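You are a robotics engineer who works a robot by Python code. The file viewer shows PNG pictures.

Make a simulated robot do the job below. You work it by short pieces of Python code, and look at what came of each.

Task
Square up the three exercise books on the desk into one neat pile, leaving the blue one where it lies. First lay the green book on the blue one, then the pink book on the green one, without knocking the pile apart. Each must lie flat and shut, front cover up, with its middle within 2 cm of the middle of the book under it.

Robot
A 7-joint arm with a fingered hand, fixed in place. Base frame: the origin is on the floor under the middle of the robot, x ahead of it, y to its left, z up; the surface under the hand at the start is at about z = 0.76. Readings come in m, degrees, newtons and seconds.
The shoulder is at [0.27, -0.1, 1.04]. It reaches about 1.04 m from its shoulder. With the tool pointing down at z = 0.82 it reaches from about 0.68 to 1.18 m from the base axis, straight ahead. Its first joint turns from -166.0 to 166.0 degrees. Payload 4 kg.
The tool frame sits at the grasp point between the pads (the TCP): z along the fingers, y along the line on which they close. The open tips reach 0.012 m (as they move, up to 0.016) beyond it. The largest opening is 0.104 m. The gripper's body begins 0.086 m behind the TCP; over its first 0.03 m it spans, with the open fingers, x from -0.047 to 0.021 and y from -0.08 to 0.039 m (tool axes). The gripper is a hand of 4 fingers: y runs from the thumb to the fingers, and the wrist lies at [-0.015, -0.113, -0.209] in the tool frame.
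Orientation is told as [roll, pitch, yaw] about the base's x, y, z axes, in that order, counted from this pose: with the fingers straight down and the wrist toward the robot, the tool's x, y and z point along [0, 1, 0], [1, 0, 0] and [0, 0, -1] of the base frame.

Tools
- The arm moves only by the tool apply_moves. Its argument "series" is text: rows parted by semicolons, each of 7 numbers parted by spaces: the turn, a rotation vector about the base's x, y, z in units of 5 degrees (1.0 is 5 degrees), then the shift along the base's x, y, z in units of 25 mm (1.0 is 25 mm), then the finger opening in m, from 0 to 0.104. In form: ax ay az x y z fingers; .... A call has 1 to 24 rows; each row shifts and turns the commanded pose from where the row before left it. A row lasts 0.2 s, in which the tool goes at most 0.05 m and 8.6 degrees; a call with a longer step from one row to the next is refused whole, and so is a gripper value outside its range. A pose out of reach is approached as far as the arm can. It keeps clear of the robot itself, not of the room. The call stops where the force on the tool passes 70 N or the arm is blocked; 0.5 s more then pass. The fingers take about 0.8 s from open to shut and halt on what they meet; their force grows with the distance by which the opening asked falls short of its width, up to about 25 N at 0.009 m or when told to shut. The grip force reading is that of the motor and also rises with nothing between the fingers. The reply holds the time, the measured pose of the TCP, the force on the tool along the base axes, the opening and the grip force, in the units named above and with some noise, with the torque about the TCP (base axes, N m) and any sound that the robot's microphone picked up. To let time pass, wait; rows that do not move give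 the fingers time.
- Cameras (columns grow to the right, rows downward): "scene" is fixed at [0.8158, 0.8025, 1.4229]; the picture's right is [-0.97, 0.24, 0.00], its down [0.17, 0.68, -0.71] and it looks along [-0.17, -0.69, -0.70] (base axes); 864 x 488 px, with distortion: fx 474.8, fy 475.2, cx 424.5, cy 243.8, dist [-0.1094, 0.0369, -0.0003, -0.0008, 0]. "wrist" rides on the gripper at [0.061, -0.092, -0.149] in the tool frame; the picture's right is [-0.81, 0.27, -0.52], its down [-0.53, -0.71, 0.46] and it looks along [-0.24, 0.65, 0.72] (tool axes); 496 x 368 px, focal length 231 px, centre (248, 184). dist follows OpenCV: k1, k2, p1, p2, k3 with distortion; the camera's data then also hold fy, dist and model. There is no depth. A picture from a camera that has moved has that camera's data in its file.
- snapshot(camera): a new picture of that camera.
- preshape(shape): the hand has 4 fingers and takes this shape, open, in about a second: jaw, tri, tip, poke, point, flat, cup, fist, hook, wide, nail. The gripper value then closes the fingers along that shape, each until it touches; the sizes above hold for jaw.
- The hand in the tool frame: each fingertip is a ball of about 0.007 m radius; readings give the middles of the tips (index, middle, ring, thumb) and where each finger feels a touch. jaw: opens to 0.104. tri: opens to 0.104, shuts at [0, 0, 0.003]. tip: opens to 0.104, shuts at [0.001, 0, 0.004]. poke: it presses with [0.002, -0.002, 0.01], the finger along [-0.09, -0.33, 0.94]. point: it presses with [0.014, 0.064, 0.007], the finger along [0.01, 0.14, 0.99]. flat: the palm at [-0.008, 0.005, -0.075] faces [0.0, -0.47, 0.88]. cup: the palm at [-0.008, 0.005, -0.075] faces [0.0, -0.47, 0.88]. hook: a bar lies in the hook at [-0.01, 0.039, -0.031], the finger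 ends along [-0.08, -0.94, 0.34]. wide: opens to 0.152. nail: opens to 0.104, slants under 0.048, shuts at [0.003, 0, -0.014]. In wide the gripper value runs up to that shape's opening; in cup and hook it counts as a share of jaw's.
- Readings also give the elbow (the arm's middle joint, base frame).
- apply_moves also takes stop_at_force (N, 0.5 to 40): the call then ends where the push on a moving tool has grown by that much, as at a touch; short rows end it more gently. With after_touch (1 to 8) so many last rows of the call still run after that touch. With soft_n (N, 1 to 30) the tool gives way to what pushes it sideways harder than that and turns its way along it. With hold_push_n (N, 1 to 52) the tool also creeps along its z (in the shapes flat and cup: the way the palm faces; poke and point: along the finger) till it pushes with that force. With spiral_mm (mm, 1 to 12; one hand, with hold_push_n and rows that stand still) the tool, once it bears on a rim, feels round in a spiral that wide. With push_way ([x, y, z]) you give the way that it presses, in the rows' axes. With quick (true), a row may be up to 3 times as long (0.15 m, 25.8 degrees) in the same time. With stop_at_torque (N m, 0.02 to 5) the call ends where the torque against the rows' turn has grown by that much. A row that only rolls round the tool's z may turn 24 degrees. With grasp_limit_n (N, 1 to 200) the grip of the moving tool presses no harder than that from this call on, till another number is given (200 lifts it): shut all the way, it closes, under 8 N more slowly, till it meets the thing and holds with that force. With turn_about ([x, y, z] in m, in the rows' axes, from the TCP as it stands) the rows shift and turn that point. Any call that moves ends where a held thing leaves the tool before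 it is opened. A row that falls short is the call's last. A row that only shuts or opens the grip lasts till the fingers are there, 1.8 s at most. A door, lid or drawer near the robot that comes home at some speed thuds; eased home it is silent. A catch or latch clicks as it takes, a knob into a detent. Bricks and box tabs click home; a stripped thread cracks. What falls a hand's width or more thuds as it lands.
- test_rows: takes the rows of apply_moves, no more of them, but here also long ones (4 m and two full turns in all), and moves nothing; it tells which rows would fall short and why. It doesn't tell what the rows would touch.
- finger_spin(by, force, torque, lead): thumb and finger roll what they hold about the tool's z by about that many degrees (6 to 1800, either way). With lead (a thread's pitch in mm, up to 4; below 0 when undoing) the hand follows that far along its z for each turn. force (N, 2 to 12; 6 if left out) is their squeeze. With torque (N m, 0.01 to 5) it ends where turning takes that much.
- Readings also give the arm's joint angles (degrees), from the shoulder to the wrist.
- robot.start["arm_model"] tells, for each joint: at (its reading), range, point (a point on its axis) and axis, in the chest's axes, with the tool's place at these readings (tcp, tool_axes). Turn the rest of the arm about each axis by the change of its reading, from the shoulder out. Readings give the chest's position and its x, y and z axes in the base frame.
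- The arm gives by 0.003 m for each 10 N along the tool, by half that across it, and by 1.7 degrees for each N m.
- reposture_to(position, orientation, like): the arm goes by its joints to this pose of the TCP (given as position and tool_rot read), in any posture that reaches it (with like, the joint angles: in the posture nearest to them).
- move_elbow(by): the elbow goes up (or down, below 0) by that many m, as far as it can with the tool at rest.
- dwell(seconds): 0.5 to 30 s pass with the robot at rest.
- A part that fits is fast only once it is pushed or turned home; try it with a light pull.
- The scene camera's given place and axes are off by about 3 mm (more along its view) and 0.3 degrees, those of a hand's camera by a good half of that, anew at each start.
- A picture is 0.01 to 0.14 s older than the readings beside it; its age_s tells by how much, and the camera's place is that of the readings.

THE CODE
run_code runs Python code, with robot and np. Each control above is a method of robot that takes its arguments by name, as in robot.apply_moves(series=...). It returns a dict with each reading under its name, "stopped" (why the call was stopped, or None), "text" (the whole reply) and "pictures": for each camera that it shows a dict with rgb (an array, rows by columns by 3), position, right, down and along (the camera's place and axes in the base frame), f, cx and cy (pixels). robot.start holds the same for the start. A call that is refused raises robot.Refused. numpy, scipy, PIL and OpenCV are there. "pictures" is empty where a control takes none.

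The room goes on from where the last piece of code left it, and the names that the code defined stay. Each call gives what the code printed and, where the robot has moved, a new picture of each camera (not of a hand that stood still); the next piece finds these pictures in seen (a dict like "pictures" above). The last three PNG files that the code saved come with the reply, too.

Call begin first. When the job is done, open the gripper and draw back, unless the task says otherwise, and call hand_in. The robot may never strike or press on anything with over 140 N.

Request:
begin()

```text
The code runs in /workdir/runs/start0.
time_s: 0.0
position: [0.7285, 0.1029, 0.9803]
tool_rot: [0.0, 0.1, 0.0]
wrist_force: [-0.5, 0.5, -0.3]
wrist_torque: [0.0, -0.04, 0.0]
grip_width: 0.1039
gripper_force: 0.0
shape: jaw
fingertips: [[0.0067, 0.0581, 0.0037], [-0.0107, 0.0587, 0.0038], [-0.028, 0.0589, -0.0003], [0.0004, -0.0581, 0.0022]]
joint angles: [-28.5, 10.5, 0.1, 128.6, -67.0, 18.3, 89.5]
elbow: [0.3748, -0.0423, 1.4502]
chest position: [0.2724, 0.0004, 1.0386]
chest axes: [[1.0, 0.0, -0.0016], [0.0, 1.0, 0.0004], [0.0016, -0.0004, 1.0]]
at 0 s; pictures: scene, wrist
```

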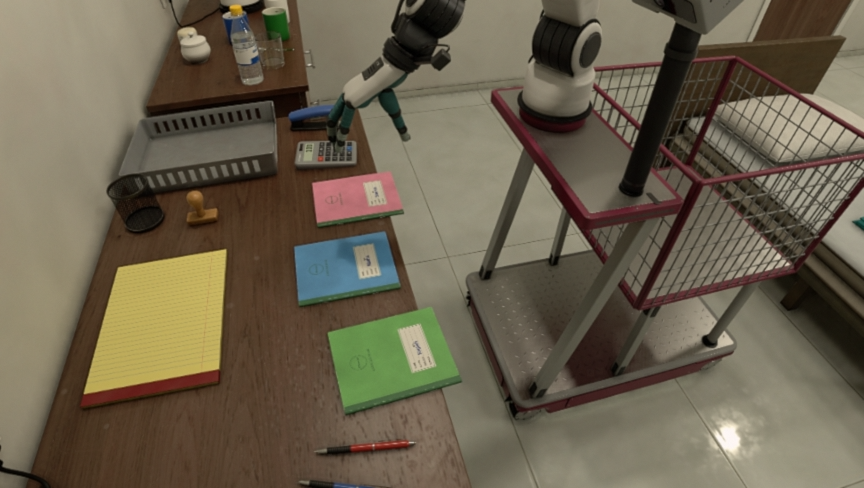

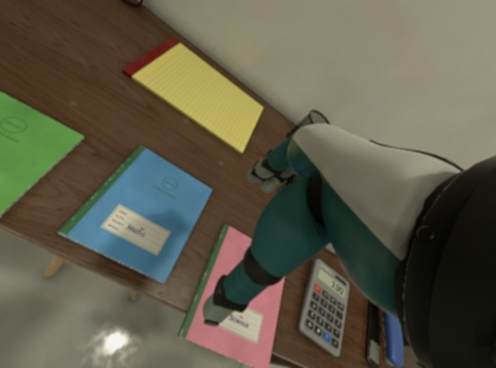

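```python
import numpy as np, cv2
from PIL import Image
st=robot.start
for k,v in st.items():
    if k!='pictures': print(k, v)
for c,p in st['pictures'].items():
    print(c,{k:v for k,v in p.items() if k!='rgb'})
im=Image.fromarray(st['pictures']['scene']['rgb'])
im.crop((260,130,500,440)).resize((960,1240),Image.LANCZOS).save('a.png')
Image.fromarray(st['pictures']['wrist']['rgb']).resize((1488,1104),Image.LANCZOS).save('b.png')
```

```text
stopped None
text time_s: 0.0
position: [0.7285, 0.1029, 0.9803]
tool_rot: [0.0, 0.1, 0.0]
wrist_force: [-0.5, 0.5, -0.3]
wrist_torque: [0.0, -0.04, 0.0]
grip_width: 0.1039
gripper_force: 0.0
shape: jaw
fingertips: [[0.0067, 0.0581, 0.0037], [-0.0107, 0.0587, 0.0038], [-0.028, 0.0589, -0.0003], [0.0004, -0.0581, 0.0022]]
joint angles: [-28.5, 10.5, 0.1, 128.6, -67.0, 18.3, 89.5]
elbow: [0.3748, -0.0423, 1.4502]
chest position: [0.2724, 0.0004, 1.0386]
chest axes: [[1.0, 0.0, -0.0016], [0.0, 1.0, 0.0004], [0.0016, -0.0004, 1.0]]
time_s 0.0
position [0.7285, 0.1029, 0.9803]
tool_rot [0.0, 0.1, 0.0]
wrist_force [-0.5, 0.5, -0.3]
wrist_torque [0.0, -0.04, 0.0]
grip_width 0.1039
gripper_force 0.0
shape jaw
fingertips [[0.0067, 0.0581, 0.0037], [-0.0107, 0.0587, 0.0038], [-0.028, 0.0589, -0.0003], [0.0004, -0.0581, 0.0022]]
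joint angles [-28.5, 10.5, 0.1, 128.6, -67.0, 18.3, 89.5]
elbow [0.3748, -0.0423, 1.4502]
chest position [0.2724, 0.0004, 1.0386]
chest axes [[1.0, 0.0, -0.0016], [0.0, 1.0, 0.0004], [0.0016, -0.0004, 1.0]]
arm_model {'at': [-28.53, 10.53, 0.11, 128.6, -67.01, 18.29, 89.46], 'range': [[-164.0, 164.0], [-84.0, 118.0], [-147.0, 147.0], [2.0, 147.0], [-164.0, 164.0], [-115.0, 115.0], [-172.0, 172.0]], 'point': [[-0.0014, -0.0997, -0.1429], [-0.0017, -0.0996, 0.0011], [0.0186, -0.0885, 0.1262], [0.1003, -0.0436, 0.4108], [0.1961, 0.0086, 0.3462], [0.3432, 0.0888, 0.153], [0.3855, 0.0888, 0.0972]], 'axis': [[0.0016, -0.0004, -1.0], [-0.4776, 0.8786, -0.0011], [0.159, 0.0876, 0.9834], [-0.4793, 0.8777, -0.0007], [0.5754, 0.3136, -0.7554], [-0.7973, 0.0092, -0.6035], [0.6035, -0.0003, -0.7974]], 'slides': [False, False, False, False, False, False, False], 'tcp': [0.4571, 0.1037, -0.056], 'tool_axes': [[-0.0001, 1.0, -0.0004], [1.0, 0.0001, 0.0021], [0.0021, -0.0004, -1.0]]}
scene {'position': array([0.8158, 0.8025, 1.4229]), 'right': array([-0.9697,  0.2444,  0.    ]), 'down': array([ 0.171 ,  0.6783, -0.7147]), 'along': array([-0.1747, -0.693 , -0.6995]), 'f': 474.8, 'cx': 424.5, 'cy': 243.8, 'fy': 475.2, 'dist': array([-0.1094,  0.0369, -0.0003, -0.0008,  0.    ]), 'model': 'radial', 'age_s': 0.042}
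wrist {'position': array([0.6384, 0.1643, 1.13  ]), 'right': array([ 0.2754, -0.8111,  0.516 ]), 'down': array([-0.7143, -0.5318, -0.4548]), 'along': array([ 0.6433, -0.2433, -0.7259]), 'f': 231.2, 'cx': 248.0, 'cy': 184.0, 'age_s': 0.044}
at 0 s; pictures: a.png, b.png
```

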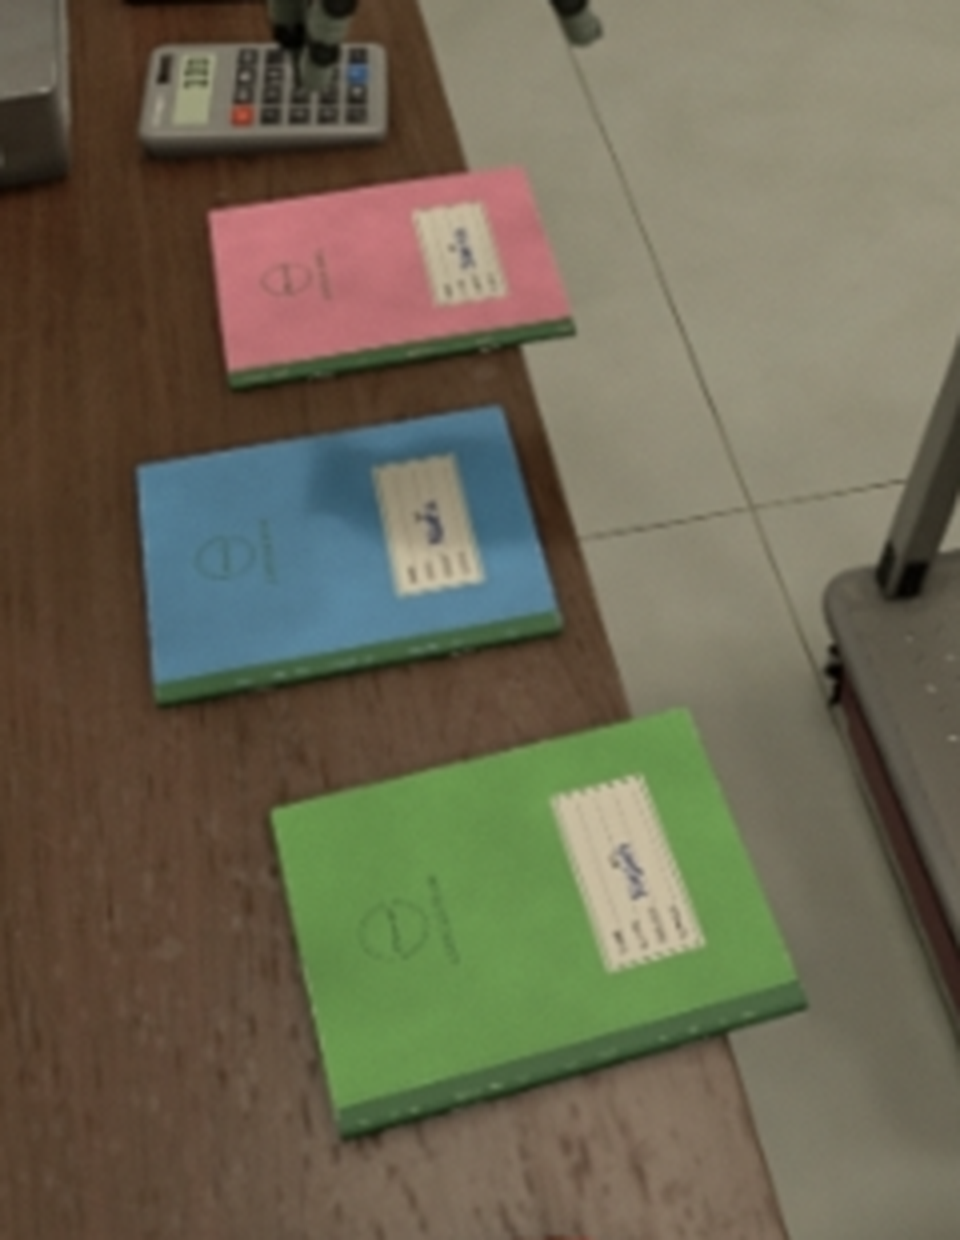

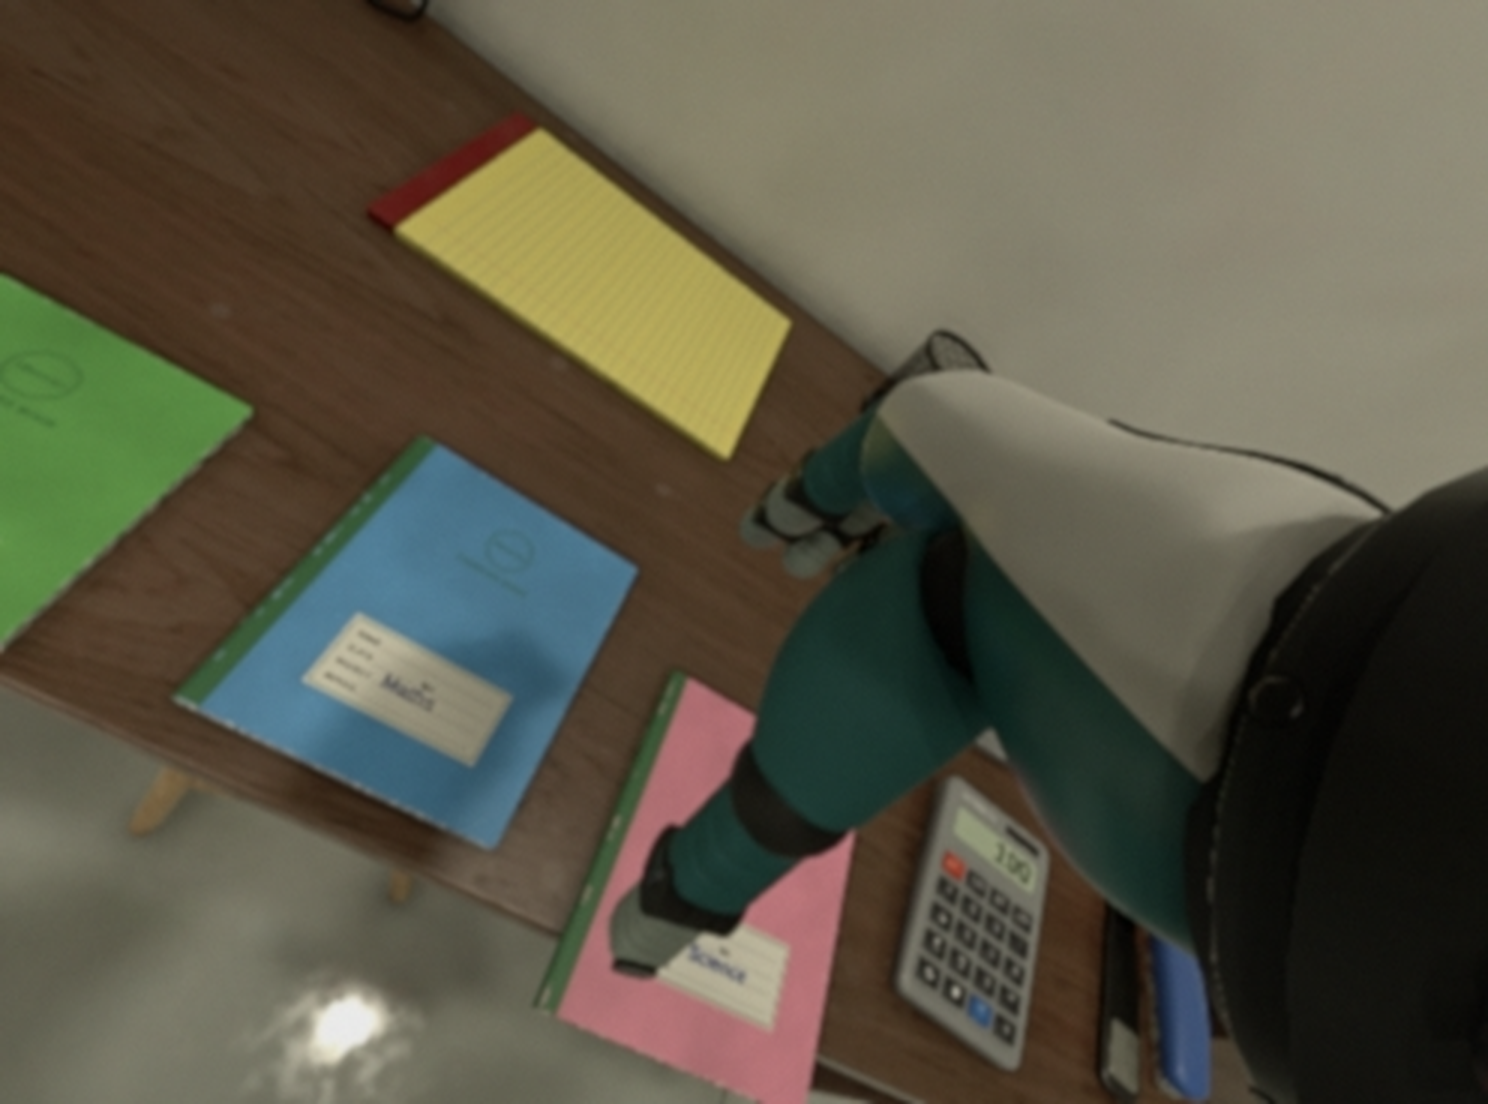

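```python
def ray(p,u,v):
    f=p['f']; fy=p.get('fy',f)
    if 'dist' in p:
        K=np.array([[f,0,p['cx']],[0,fy,p['cy']],[0,0,1]])
        x,y=cv2.undistortPoints(np.array([[[u,v]]],float),K,np.array(p['dist'])).ravel()
    else:
        x,y=(u-p['cx'])/f,(v-p['cy'])/fy
    d=np.array(p['right'])*x+np.array(p['down'])*y+np.array(p['along'])
    return np.array(p['position']),d/np.linalg.norm(d)
def onz(p,u,v,z):
    o,d=ray(p,u,v); return o+d*(z-o[2])/d[2]
def proj(p,X):
    X=np.atleast_2d(X)-np.array(p['position'])
    c=np.stack([X@p['right'],X@p['down'],X@p['along']],1)
    f=p['f']; fy=p.get('fy',f)
    K=np.array([[f,0,p['cx']],[0,fy,p['cy']],[0,0,1]])
    return cv2.projectPoints(c,np.zeros(3),np.zeros(3),K,np.array(p.get('dist',np.zeros(5)),float))[0].reshape(-1,2)
def tri(rs):
    A=np.zeros((3,3));b=np.zeros(3)
    for o,d in rs:
        M=np.eye(3)-np.outer(d,d);A+=M;b+=M@o
    X=np.linalg.solve(A,b)
    return X,[np.linalg.norm(np.cross(X-o,d)) for o,d in rs]
S=st['pictures']['scene'];W=st['pictures']['wrist']
sc=lambda u,v:(260+u/4-0.5,130+v/4-0.5)
wc=lambda u,v:(u/3-0.5,v/3-0.5)
pairs={'blue far spine':((156,700),(422,436)),'blue far open':((137,467),(638,568)),'blue near open':((500,406),(494,846)),'blue near spine':((562,625),(176,696)),
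'green far open':((272,812),(253,410)),'pink far spine':((230,384),(674,672)),'pink near spine':((575,330),(535,1005))}
for k,(a,b) in pairs.items():
    X,e=tri([ray(S,*sc(*a)),ray(W,*wc(*b))]);print(k,X.round(4),np.round(e,4))
np.set_printoptions(precision=4,suppress=True)
for n,cs in {'blue':[(156,700),(137,467),(500,406),(562,625)],'green':[(342,1130),(272,812),(686,708),(806,1002)],'pink':[(230,384),(209,213),(523,167),(575,330)],'edge':[(418,0),(468,168),(523,347),(632,715),(728,1035),(790,1238)]}.items():
    P=np.array([onz(S,*sc(*c),0.76 if n=='edge' else 0.765) for c in cs]);print(n,P,P.mean(0))
```

```text
blue far spine [0.9    0.2537 0.7712] [0.0046 0.0046]
blue far open [0.9007 0.1054 0.7714] [0.0043 0.0043]
blue near open [0.7197 0.1071 0.7745] [0.0036 0.0036]
blue near spine [0.7194 0.2535 0.7727] [0.0033 0.0033]
green far open [0.8572 0.323  0.7701] [0.0038 0.0038]
pink far spine [0.8501 0.0563 0.7712] [0.0052 0.0052]
pink near spine [0.6705 0.0595 0.7751] [0.0038 0.0038]
blue [[0.9047 0.2449 0.765 ]
 [0.9049 0.094  0.765 ]
 [0.7214 0.0946 0.765 ]
 [0.7213 0.2455 0.765 ]] [0.8131 0.1698 0.765 ]
green [[0.8514 0.4652 0.765 ]
 [0.8609 0.3168 0.765 ]
 [0.6787 0.3054 0.765 ]
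 [0.6702 0.4558 0.765 ]] [0.7653 0.3858 0.765 ]
pink [[ 0.8544  0.0437  0.765 ]
 [ 0.8539 -0.1071  0.765 ]
 [ 0.67   -0.1057  0.765 ]
 [ 0.6717  0.0459  0.765 ]] [ 0.7625 -0.0308  0.765 ]
edge [[ 0.7003 -0.317   0.76  ]
 [ 0.7008 -0.1197  0.76  ]
 [ 0.7003  0.047   0.76  ]
 [ 0.7017  0.2996  0.76  ]
 [ 0.7023  0.4593  0.76  ]
 [ 0.7024  0.5424  0.76  ]] [0.7013 0.1519 0.76  ]
at 0 s; pictures: none, as the robot has not moved
```

```python
from scipy.spatial.transform import Rotation as Rot
from scipy.optimize import least_squares
R0=np.array([[0,1,0],[1,0,0],[0,0,-1.]]).T
def Rof(r): return Rot.from_euler('xyz',r['tool_rot'],degrees=True).as_matrix()@R0
def rpy(R): return Rot.from_matrix(R@R0.T).as_euler('xyz',degrees=True)
AM=st['arm_model'];CP=np.array(st['chest position']);CA=np.array(st['chest axes']).T
def fk(q,all=False):
    T=np.eye(4);pts=[]
    for i in range(7):
        a=np.array(AM['axis'][i]);a=a/np.linalg.norm(a);p=np.array(AM['point'][i])
        pts.append(CP+CA@(T[:3,:3]@p+T[:3,3]))
        R=Rot.from_rotvec(a*np.radians(q[i]-AM['at'][i])).as_matrix()
        M=np.eye(4);M[:3,:3]=R;M[:3,3]=p-R@p;T=T@M
    P=CP+CA@(T[:3,:3]@np.array(AM['tcp'])+T[:3,3]);R=CA@T[:3,:3]@np.array(AM['tool_axes']).T
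    return (P,R,np.array(pts)) if all else (P,R)
rng=np.array(AM['range'])
def ik(P,R,q0,w=0.0003):
    def f(q):
        p,r=fk(q);return np.r_[(p-P)*10,Rot.from_matrix(r@R.T).as_rotvec(),w*(q-q0)]
    s=least_squares(f,np.clip(q0,rng[:,0]+1,rng[:,1]-1),bounds=(rng[:,0],rng[:,1]))
    return s.x,np.linalg.norm(s.fun[:6])
Rh=np.array([[0,-1,0],[0,0,-1],[1,0,0.]]).T
def RH(yaw=0,pitch=0,roll=0):
    # pitch>0 : fingers point down ; thumb on top
    return Rot.from_euler('xyz',[roll,pitch,yaw],degrees=True).as_matrix()@Rh
q0=np.array(AM['at']);q1=q0.copy();q1[6]-=180
for nm,P in [('green',[.685,.385,.765]),('blue',[.685,.17,.77]),('pink',[.685,-.03,.765])]:
    for yaw in (0,-15,-30):
        q,e=ik(np.array(P),RH(yaw),q1);print(nm,yaw,q.round(0),round(e,4),fk(q,True)[2][[3,5]].round(3).tolist())
for uv in [(491,92),(585,222),(681,208),(545,118)]:
    print([onz(S,*uv,z).round(3) for z in (0.75,0.8,0.85)])
```

```text
green 0 [-66.  59.   2. 103. -98.  50. -23.] 0.0009 [[0.424, 0.253, 1.223], [0.476, 0.4, 0.879]]
green -15 [-73.  63.  -6.  92. -72.  50. -33.] 0.0007 [[0.39, 0.277, 1.199], [0.487, 0.454, 0.879]]
green -30 [-71.  67.  -5.  79. -57.  61. -40.] 0.0007 [[0.404, 0.284, 1.168], [0.511, 0.502, 0.879]]
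blue 0 [ -39.   55.   16.  135. -130.   69.   -2.] 0.0013 [[0.553, 0.14, 1.251], [0.476, 0.185, 0.884]]
blue -15 [ -51.   54.    7.  127. -109.   58.   -2.] 0.0012 [[0.497, 0.188, 1.258], [0.487, 0.239, 0.884]]
blue -30 [-64.  55.  -6. 118. -84.  48. -10.] 0.001 [[0.439, 0.23, 1.25], [0.511, 0.288, 0.884]]
pink 0 [ -18.   63.   11.  147. -146.   87.    4.] 0.2081 [[0.645, 0.033, 1.195], [0.481, 0.027, 0.855]]
pink -15 [ -18.   59.   14.  147. -139.   80.    8.] 0.0242 [[0.63, 0.031, 1.227], [0.489, 0.044, 0.877]]
pink -30 [ -29.   55.    9.  141. -121.   67.   12.] 0.0014 [[0.594, 0.085, 1.248], [0.511, 0.088, 0.879]]
[array([ 0.287, -0.459,  0.75 ]), array([ 0.327, -0.365,  0.8  ]), array([ 0.366, -0.272,  0.85 ])]
[array([0.296, 0.155, 0.75 ]), array([0.334, 0.203, 0.8  ]), array([0.373, 0.252, 0.85 ])]
[array([0.054, 0.166, 0.75 ]), array([0.11 , 0.213, 0.8  ]), array([0.167, 0.26 , 0.85 ])]
[array([ 0.192, -0.274,  0.75 ]), array([ 0.238, -0.194,  0.8  ]), array([ 0.285, -0.114,  0.85 ])]
at 0 s; pictures: none, as the robot has not moved
```

```python
last=st
def rows_to(P0,Ra,P1,Rb,g,step=0.03,ang=6,n=None):
    rv=Rot.from_matrix(Rb@Ra.T).as_rotvec(degrees=True);d=np.array(P1)-np.array(P0)
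    if n is None: n=int(max(1,np.ceil(np.linalg.norm(d)/step),np.ceil(np.linalg.norm(rv)/ang)))
    return [list(rv/n/5)+list(d/n/0.025)+[g] for _ in range(n)]
def ser(rows): return '; '.join(' '.join('%.4f'%x for x in r) for r in rows)
def show(r):
    print({k:r[k] for k in r if k not in('pictures','text','chest position','chest axes')})
def run(rows,**kw):
    global last
    for i in range(0,len(rows),24):
        last=robot.apply_moves(series=ser(rows[i:i+24]),**kw)
        if last['stopped']: print('STOPPED',last['stopped']);break
    return last
def go(P=None,R=None,g=None,step=0.03,ang=6,n=None,hold=0,**kw):
    global G
    P0=np.array(last['position']);Ra=Rof(last)
    if g is not None: G=g
    rows=rows_to(P0,Ra,P0 if P is None else P,Ra if R is None else R,G,step,ang,n)+[[0]*6+[G]]*hold
    return run(rows,**kw)
G=0.104
Pt=np.array([0.66,0.33,0.95])
qt,e=ik(Pt,RH(),q1);print(qt,e)
qs=[q0+(qt-q0)*t for t in np.linspace(0,1,23)]
rows=[]
for a,b in zip(qs[:-1],qs[1:]):
    (Pa,Ra),(Pb,Rb)=fk(a),fk(b);rows+=rows_to(Pa,Ra,Pb,Rb,G,n=1)
    print(Pb.round(3),np.linalg.norm(rows[-1][:3])*5)
print(robot.test_rows(series=ser(rows))['text'])
```

```text
[-63.3199  32.9755   5.684  118.4516 -89.3687  50.5428 -36.8867] 0.0007762246165348969
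[0.725 0.11  0.976] 8.32589879857392
[0.722 0.115 0.97 ] 8.325571942202531
[0.719 0.121 0.965] 8.323405143728039
[0.716 0.126 0.961] 8.319410674777753
[0.714 0.132 0.957] 8.31360245388691
[0.712 0.138 0.954] 8.305995978981066
[0.71  0.145 0.952] 8.296608260094658
[0.709 0.152 0.95 ] 8.285457752440257
[0.707 0.16  0.949] 8.272564289943677
[0.706 0.168 0.948] 8.257949019358852
[0.705 0.178 0.948] 8.241634335073888
[0.704 0.188 0.948] 8.223643814725287
[0.702 0.199 0.948] 8.204002155726936
[0.7   0.21  0.948] 8.182735112828565
[0.698 0.223 0.949] 8.159869436810654
[0.695 0.236 0.949] 8.135432814423726
[0.691 0.251 0.95 ] 8.109453809677806
[0.687 0.265 0.95 ] 8.081961806585568
[0.682 0.281 0.951] 8.052986953456521
[0.675 0.297 0.951] 8.022560108845664
[0.668 0.313 0.951] 7.990712789244279
[0.66 0.33 0.95] 7.9574771186075655
every row is in reach
fingertips at the last pose, as now bent (base frame): [[0.663, 0.323, 0.892], [0.664, 0.34, 0.891], [0.66, 0.357, 0.891], [0.662, 0.329, 1.009]]
at 0 s; pictures: scene, wrist
```

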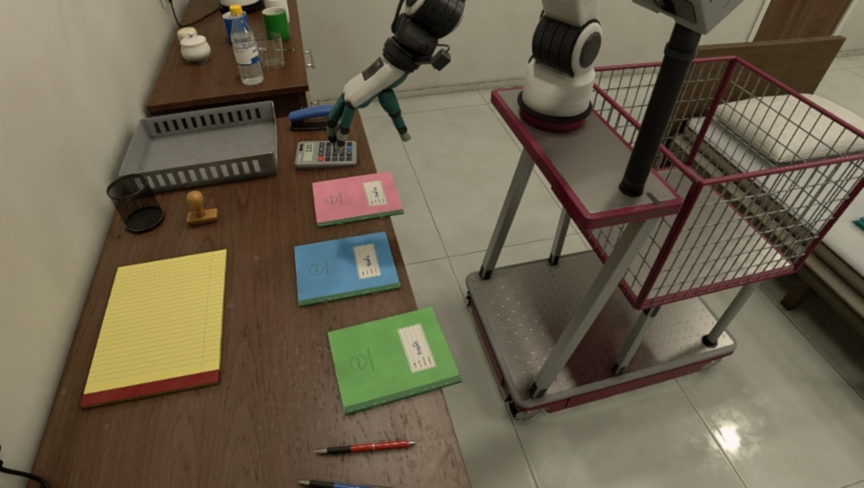

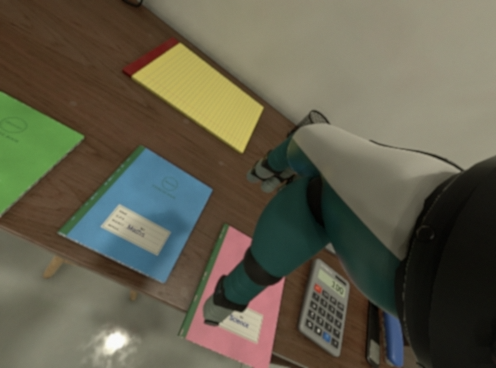

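```python
show(run(rows))
print(Rof(last))
```

```text
{'stopped': None, 'time_s': 5.4, 'position': [0.6607, 0.328, 0.9497], 'tool_rot': [12.9, 89.8, -167.5], 'wrist_force': [-0.8, -1.1, 0.4], 'wrist_torque': [0.05, -0.01, 0.02], 'grip_width': 0.1039, 'gripper_force': 0.1, 'shape': 'jaw', 'fingertips': [[0.0067, 0.0581, 0.0037], [-0.0107, 0.0587, 0.0038], [-0.028, 0.0589, -0.0003], [0.0004, -0.0581, 0.0022]], 'joint angles': [-55.5, 33.6, 15.5, 118.4, -91.2, 55.5, -37.3], 'elbow': [0.4135, 0.1274, 1.3703], "joints allow a turn about the tool's z of": [120.0, -30.0]}
[[-0.007  -0.0034  1.    ]
 [-1.     -0.0008 -0.007 ]
 [ 0.0008 -1.     -0.0034]]
at 5 s; pictures: scene, wrist
```

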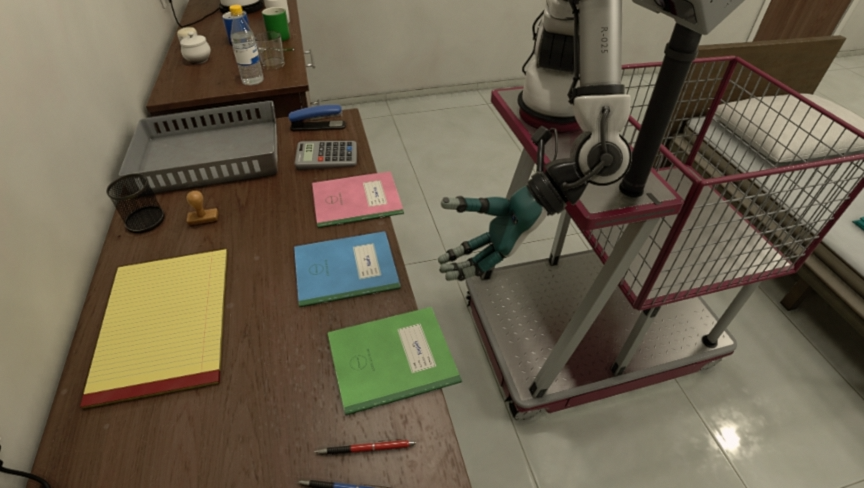

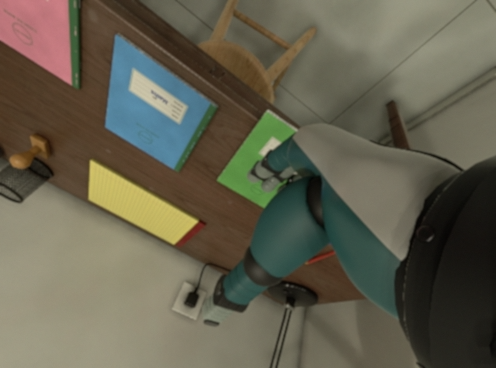

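```python
def crop(p,box,s,name,rot=0):
    im=Image.fromarray(p['rgb']).crop(box);im=im.resize((int(im.width*s),int(im.height*s)),Image.BICUBIC)
    if rot: im=im.rotate(rot)
    im.save(name)
W1=seen['wrist'];S1=seen['scene']
crop(W1,(0,0,330,230),4.5,'a.png')
show(go(g=0.006,hold=5))
S2=robot.snapshot(camera='scene')['pictures']['scene'];W2=robot.snapshot(camera='wrist')['pictures']['wrist']
crop(S2,(410,130,630,300),6,'b.png');crop(W2,(150,100,400,340),4,'c.png')
```

```text
{'stopped': None, 'time_s': 8.2, 'position': [0.6608, 0.3279, 0.9494], 'tool_rot': [14.6, 89.8, -165.6], 'wrist_force': [-0.3, 0.3, -0.3], 'mean force': [-0.01, 0.0, -0.07], 'wrist_torque': [-0.01, 0.01, -0.02], 'grip_width': 0.0059, 'gripper_force': 0.2, 'shape': 'jaw', 'fingertips': [[0.006, 0.0089, 0.004], [-0.0115, 0.0102, 0.0039], [-0.0278, 0.0103, 0.0008], [0.0002, -0.0106, 0.003]], 'joint angles': [-55.5, 33.6, 15.5, 118.4, -91.2, 55.5, -37.3], 'elbow': [0.4135, 0.1274, 1.3703], "joints allow a turn about the tool's z of": [120.0, -30.0]}
at 8 s; pictures: scene, wrist, a.png, b.png, c.png
```

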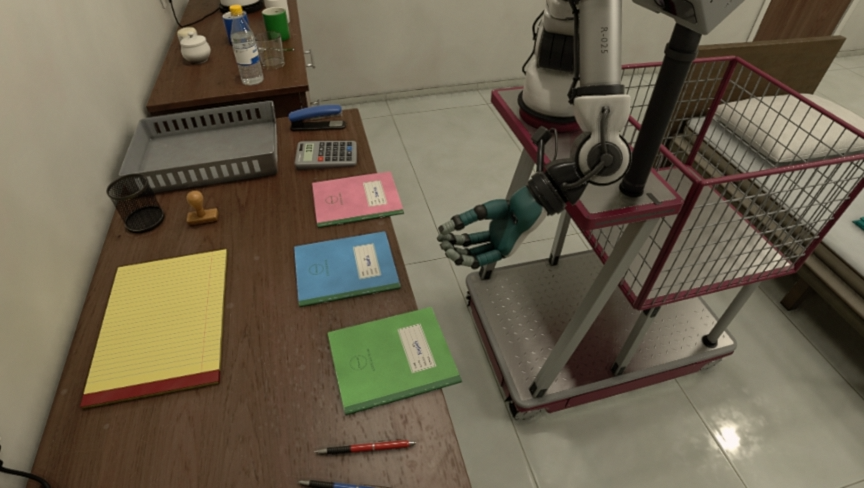

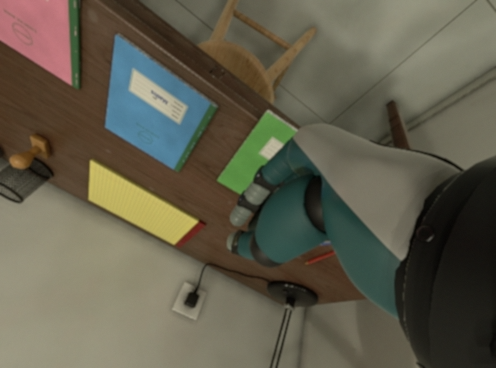

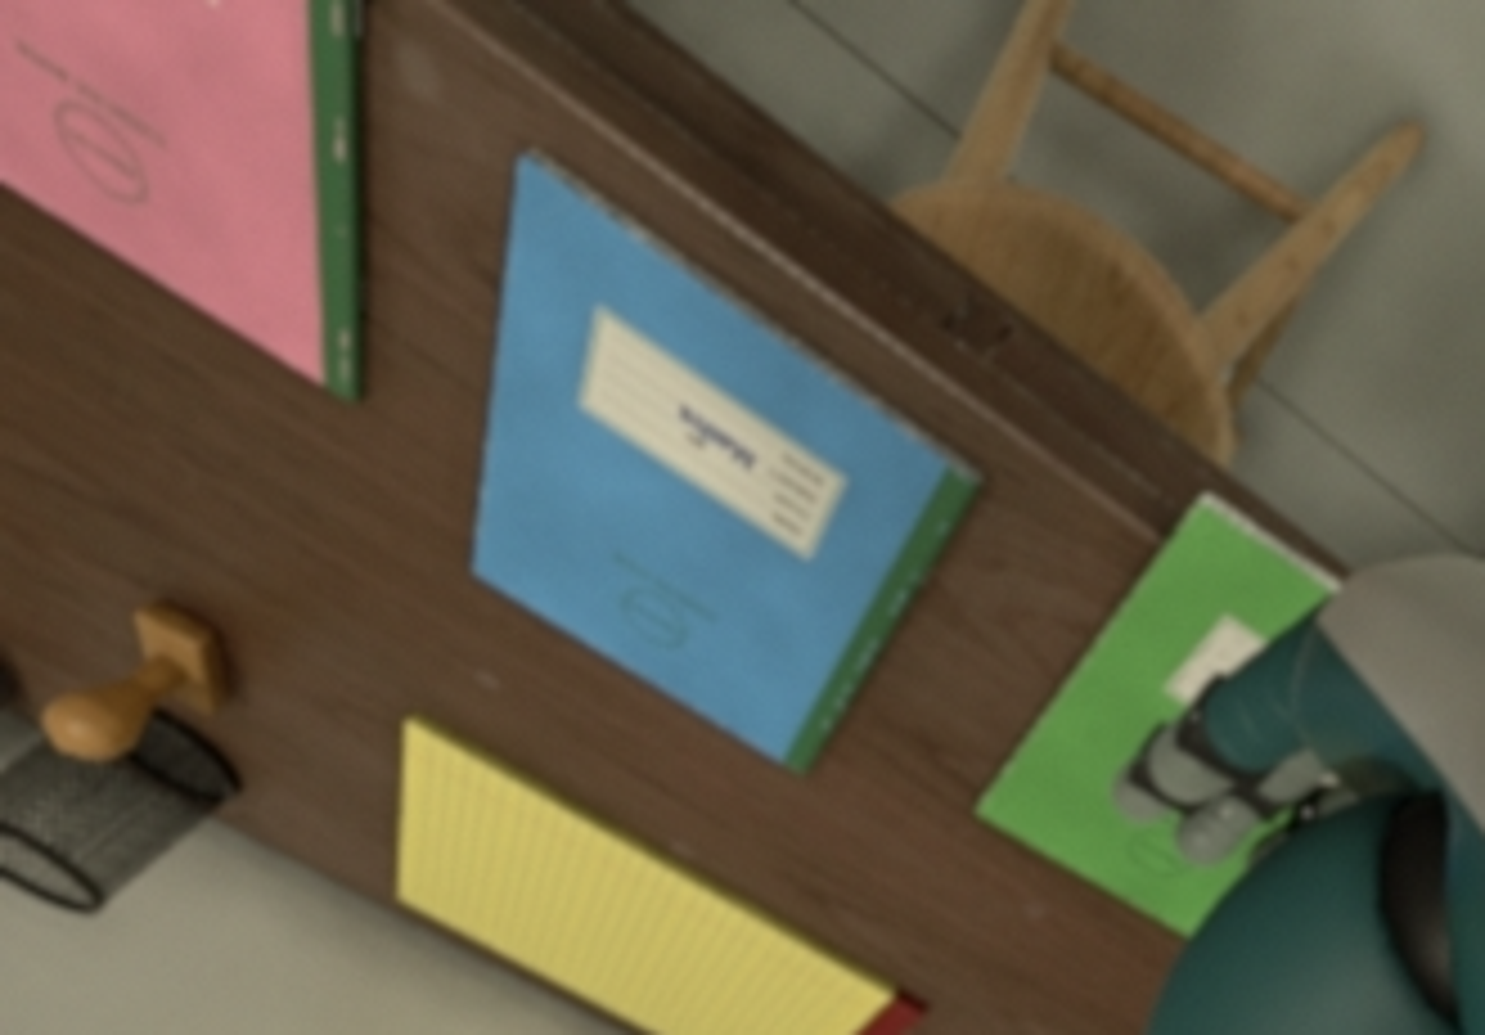

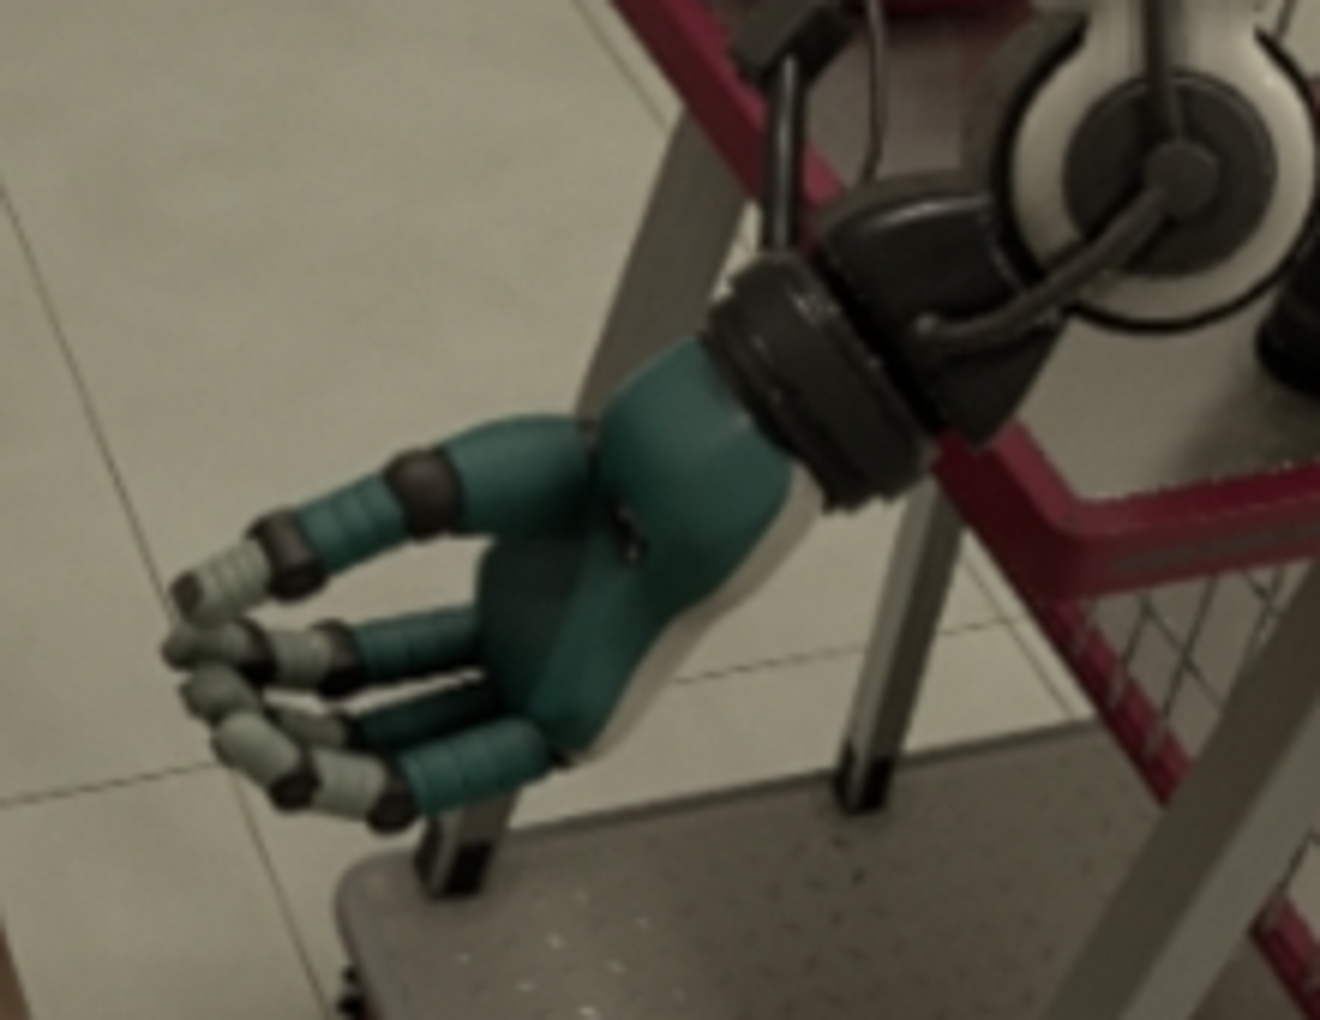

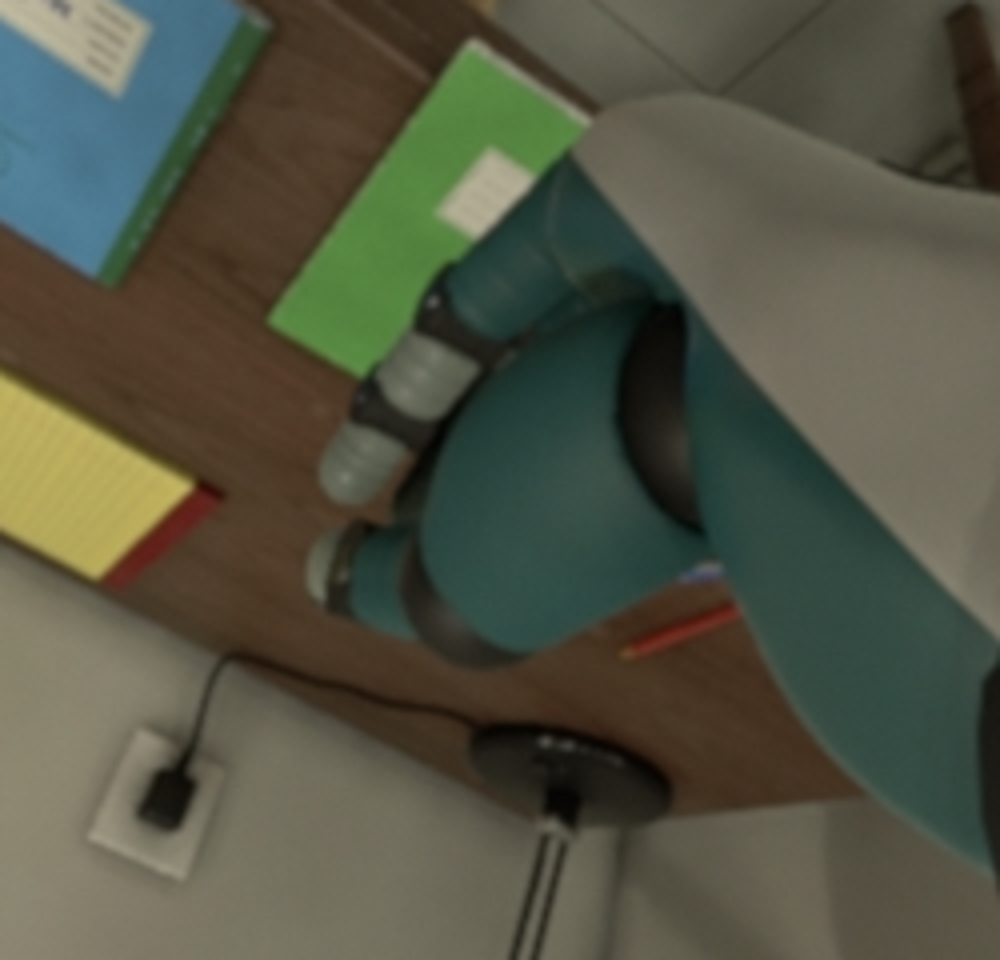

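```python
views=[W,W1]
show(go([0.62,0.37,0.93],RH(),g=0.045))
show(go([0.62,0.385,0.80],RH(),hold=2))
W3=robot.snapshot(camera='wrist')['pictures']['wrist'];views.append(W3)
crop(W3,(0,0,400,368),3.5,'a.png')
```

```text
{'stopped': None, 'time_s': 9.2, 'position': [0.619, 0.3724, 0.9311], 'tool_rot': [137.8, 89.7, -42.1], 'wrist_force': [0.4, 0.8, 0.4], 'wrist_torque': [0.01, 0.0, 0.03], 'grip_width': 0.0449, 'gripper_force': 0.1, 'shape': 'jaw', 'fingertips': [[0.0063, 0.029, 0.0043], [-0.0106, 0.0303, 0.0034], [-0.0276, 0.03, 0.0], [-0.0001, -0.0313, 0.0034]], 'joint angles': [-60.7, 38.3, 17.1, 113.9, -88.3, 60.2, -36.2], 'elbow': [0.4023, 0.1608, 1.3493], "joints allow a turn about the tool's z of": [120.0, 0.0]}
{'stopped': None, 'time_s': 10.6, 'position': [0.6202, 0.3843, 0.8001], 'tool_rot': [-79.4, 89.5, 100.5], 'wrist_force': [-0.7, 0.3, 0.2], 'mean force': [0.27, 0.36, -0.15], 'wrist_torque': [0.02, 0.0, 0.03], 'grip_width': 0.0453, 'gripper_force': 0.1, 'shape': 'jaw', 'fingertips': [[0.0063, 0.029, 0.0043], [-0.0106, 0.0303, 0.0034], [-0.0276, 0.03, 0.0], [-0.0001, -0.0313, 0.0034]], 'joint angles': [-59.3, 55.5, 19.1, 108.8, -99.4, 63.9, -23.6], 'elbow': [0.4481, 0.2281, 1.2476], "joints allow a turn about the tool's z of": [70.0, -150.0]}
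at 11 s; pictures: scene, wrist, a.png
```

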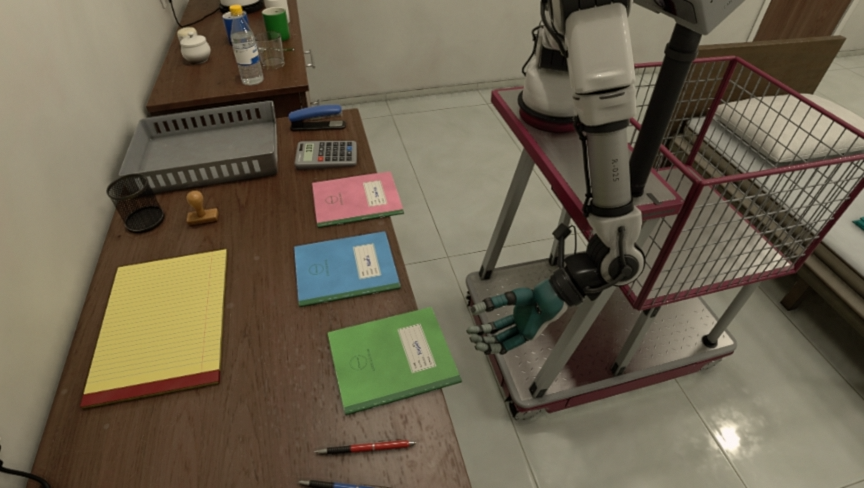

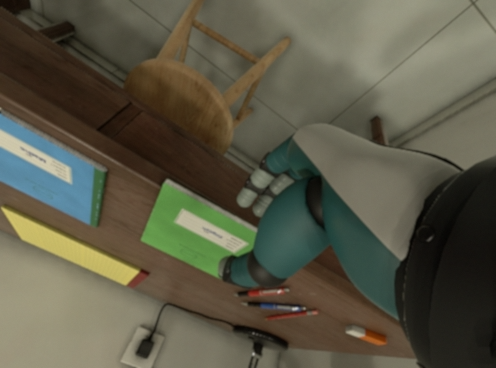

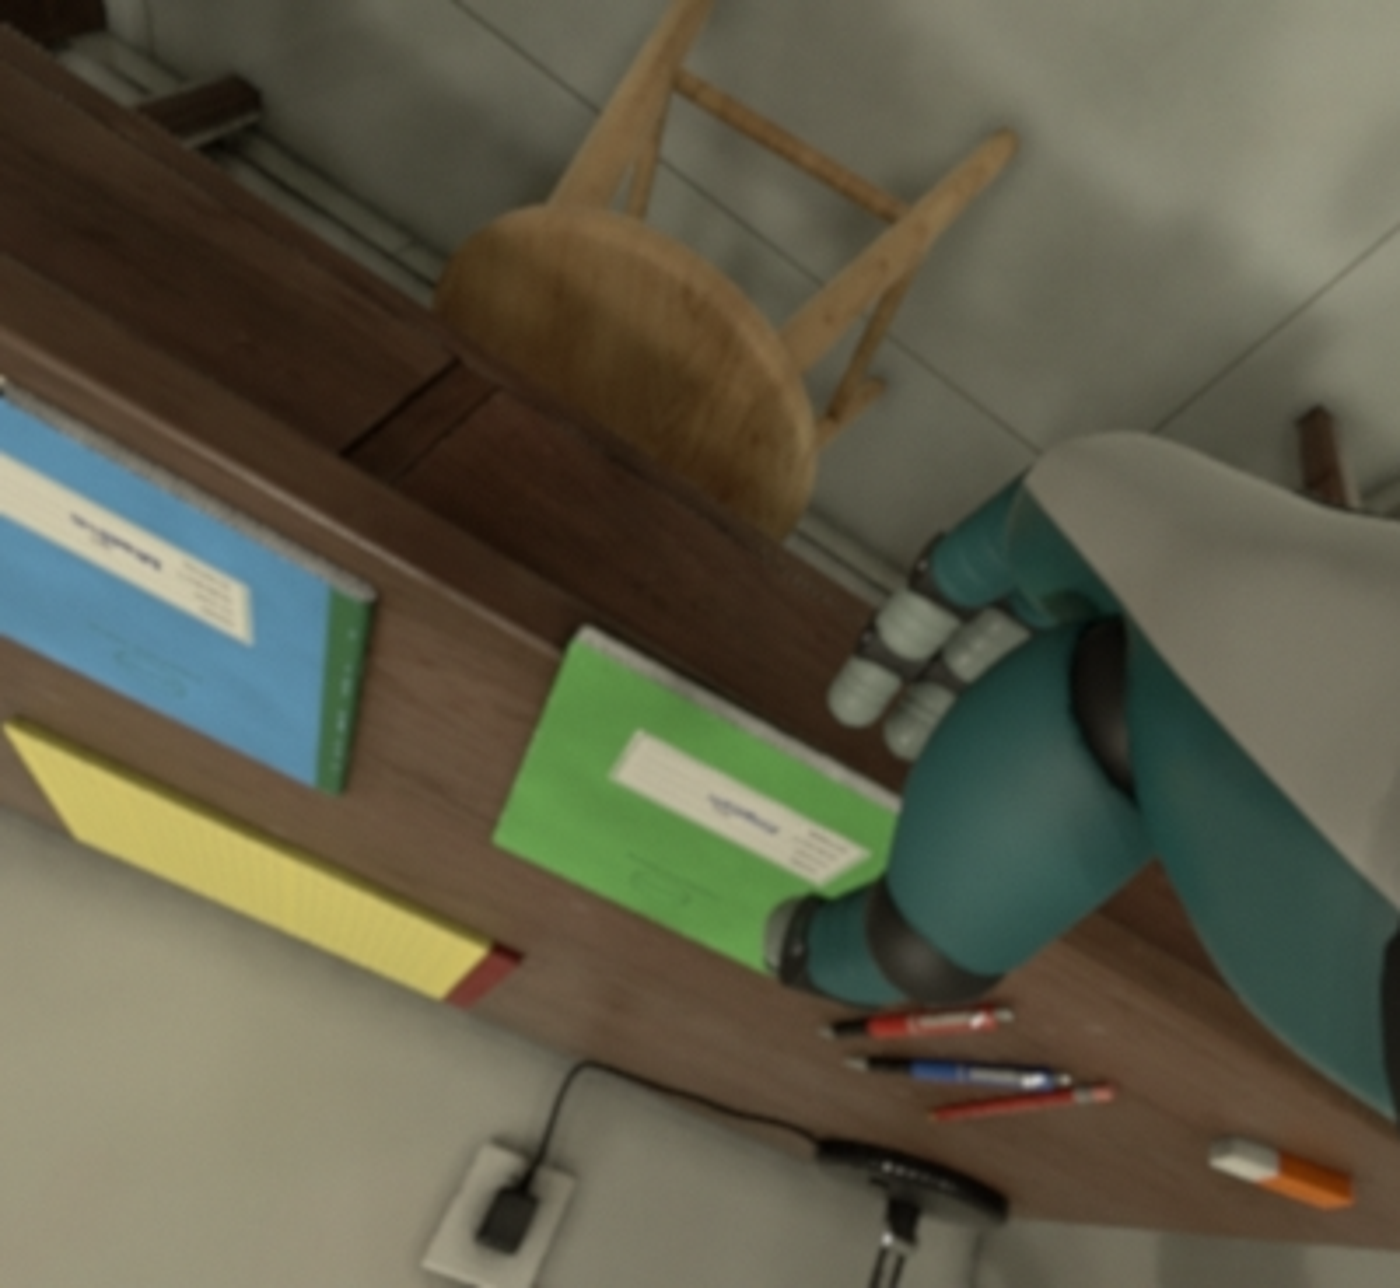

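```python
w1=lambda u,v:(u/4.5-0.5,v/4.5-0.5);w3=lambda u,v:(u/3.5-0.5,v/3.5-0.5)
obs={'blue near spine':[(W,wc(176,696)),(W1,w1(983,483)),(W3,w3(377,603))],
'blue far spine':[(W,wc(422,436)),(W1,w1(803,773)),(W3,w3(340,795))],
'blue near open':[(W,wc(494,846)),(W1,w1(519,157))],
'blue far open':[(W,wc(638,568)),(W1,w1(472,570))],
'green far open':[(W,wc(253,410)),(W1,w1(976,808)),(W3,w3(494,839))],
'green near open':[(W1,w1(1200,497)),(W3,w3(578,638))],
'pink far spine':[(W,wc(674,672)),(W1,w1(358,403))]}
for k,o in obs.items():
    X,e=tri([ray(p,*uv) for p,uv in o]);print(k,X,np.round(e,4))
print('green near open bottom',tri([ray(W1,*w1(1208,490)),ray(W3,*w3(587,626))]))
# fingertips seen in the scene
Sx=seen['scene'];P=np.array(last['position']);R=Rof(last)
T=P+np.array(last['fingertips'])@R.T;uv=proj(Sx,T);print(T,uv)
im=cv2.resize(Sx['rgb'][280:370,440:560],None,fx=10,fy=10,interpolation=cv2.INTER_CUBIC)
for u,v in uv: cv2.circle(im,(int((u-440+.5)*10),int((v-280+.5)*10)),5,(255,0,0),-1)
Image.fromarray(im).save('a.png')
uv=proj(W3,T);im=cv2.resize(W3['rgb'][140:320,180:340],None,fx=6,fy=6,interpolation=cv2.INTER_CUBIC)
for u,v in uv: cv2.circle(im,(int((u-180+.5)*6),int((v-140+.5)*6)),5,(255,0,0),-1)
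Image.fromarray(im).save('b.png')
```

```text
blue near spine [0.7178 0.2553 0.7651] [0.001  0.001  0.0006]
blue far spine [0.8973 0.2537 0.7675] [0.0022 0.0018 0.0019]
blue near open [0.7158 0.1073 0.7732] [0.0013 0.0013]
blue far open [0.8934 0.1065 0.7732] [0.0019 0.0019]
green far open [0.8538 0.3218 0.768 ] [0.0028 0.0018 0.0017]
green near open [0.6765 0.3103 0.7645] [0.0005 0.0005]
pink far spine [0.8445 0.0591 0.7712] [0.0004 0.0004]
green near open bottom (array([0.6751, 0.3109, 0.7607]), [np.float64(3.4153638172764806e-05), np.float64(3.4153638172834086e-05)])
[[0.6244 0.3782 0.771 ]
 [0.6236 0.3952 0.7699]
 [0.6202 0.4122 0.7703]
 [0.6236 0.3841 0.8314]] [[473.845  331.5263]
 [477.522  340.0859]
 [482.8593 348.0264]
 [478.4214 311.9192]]
at 11 s; pictures: a.png, b.png
```

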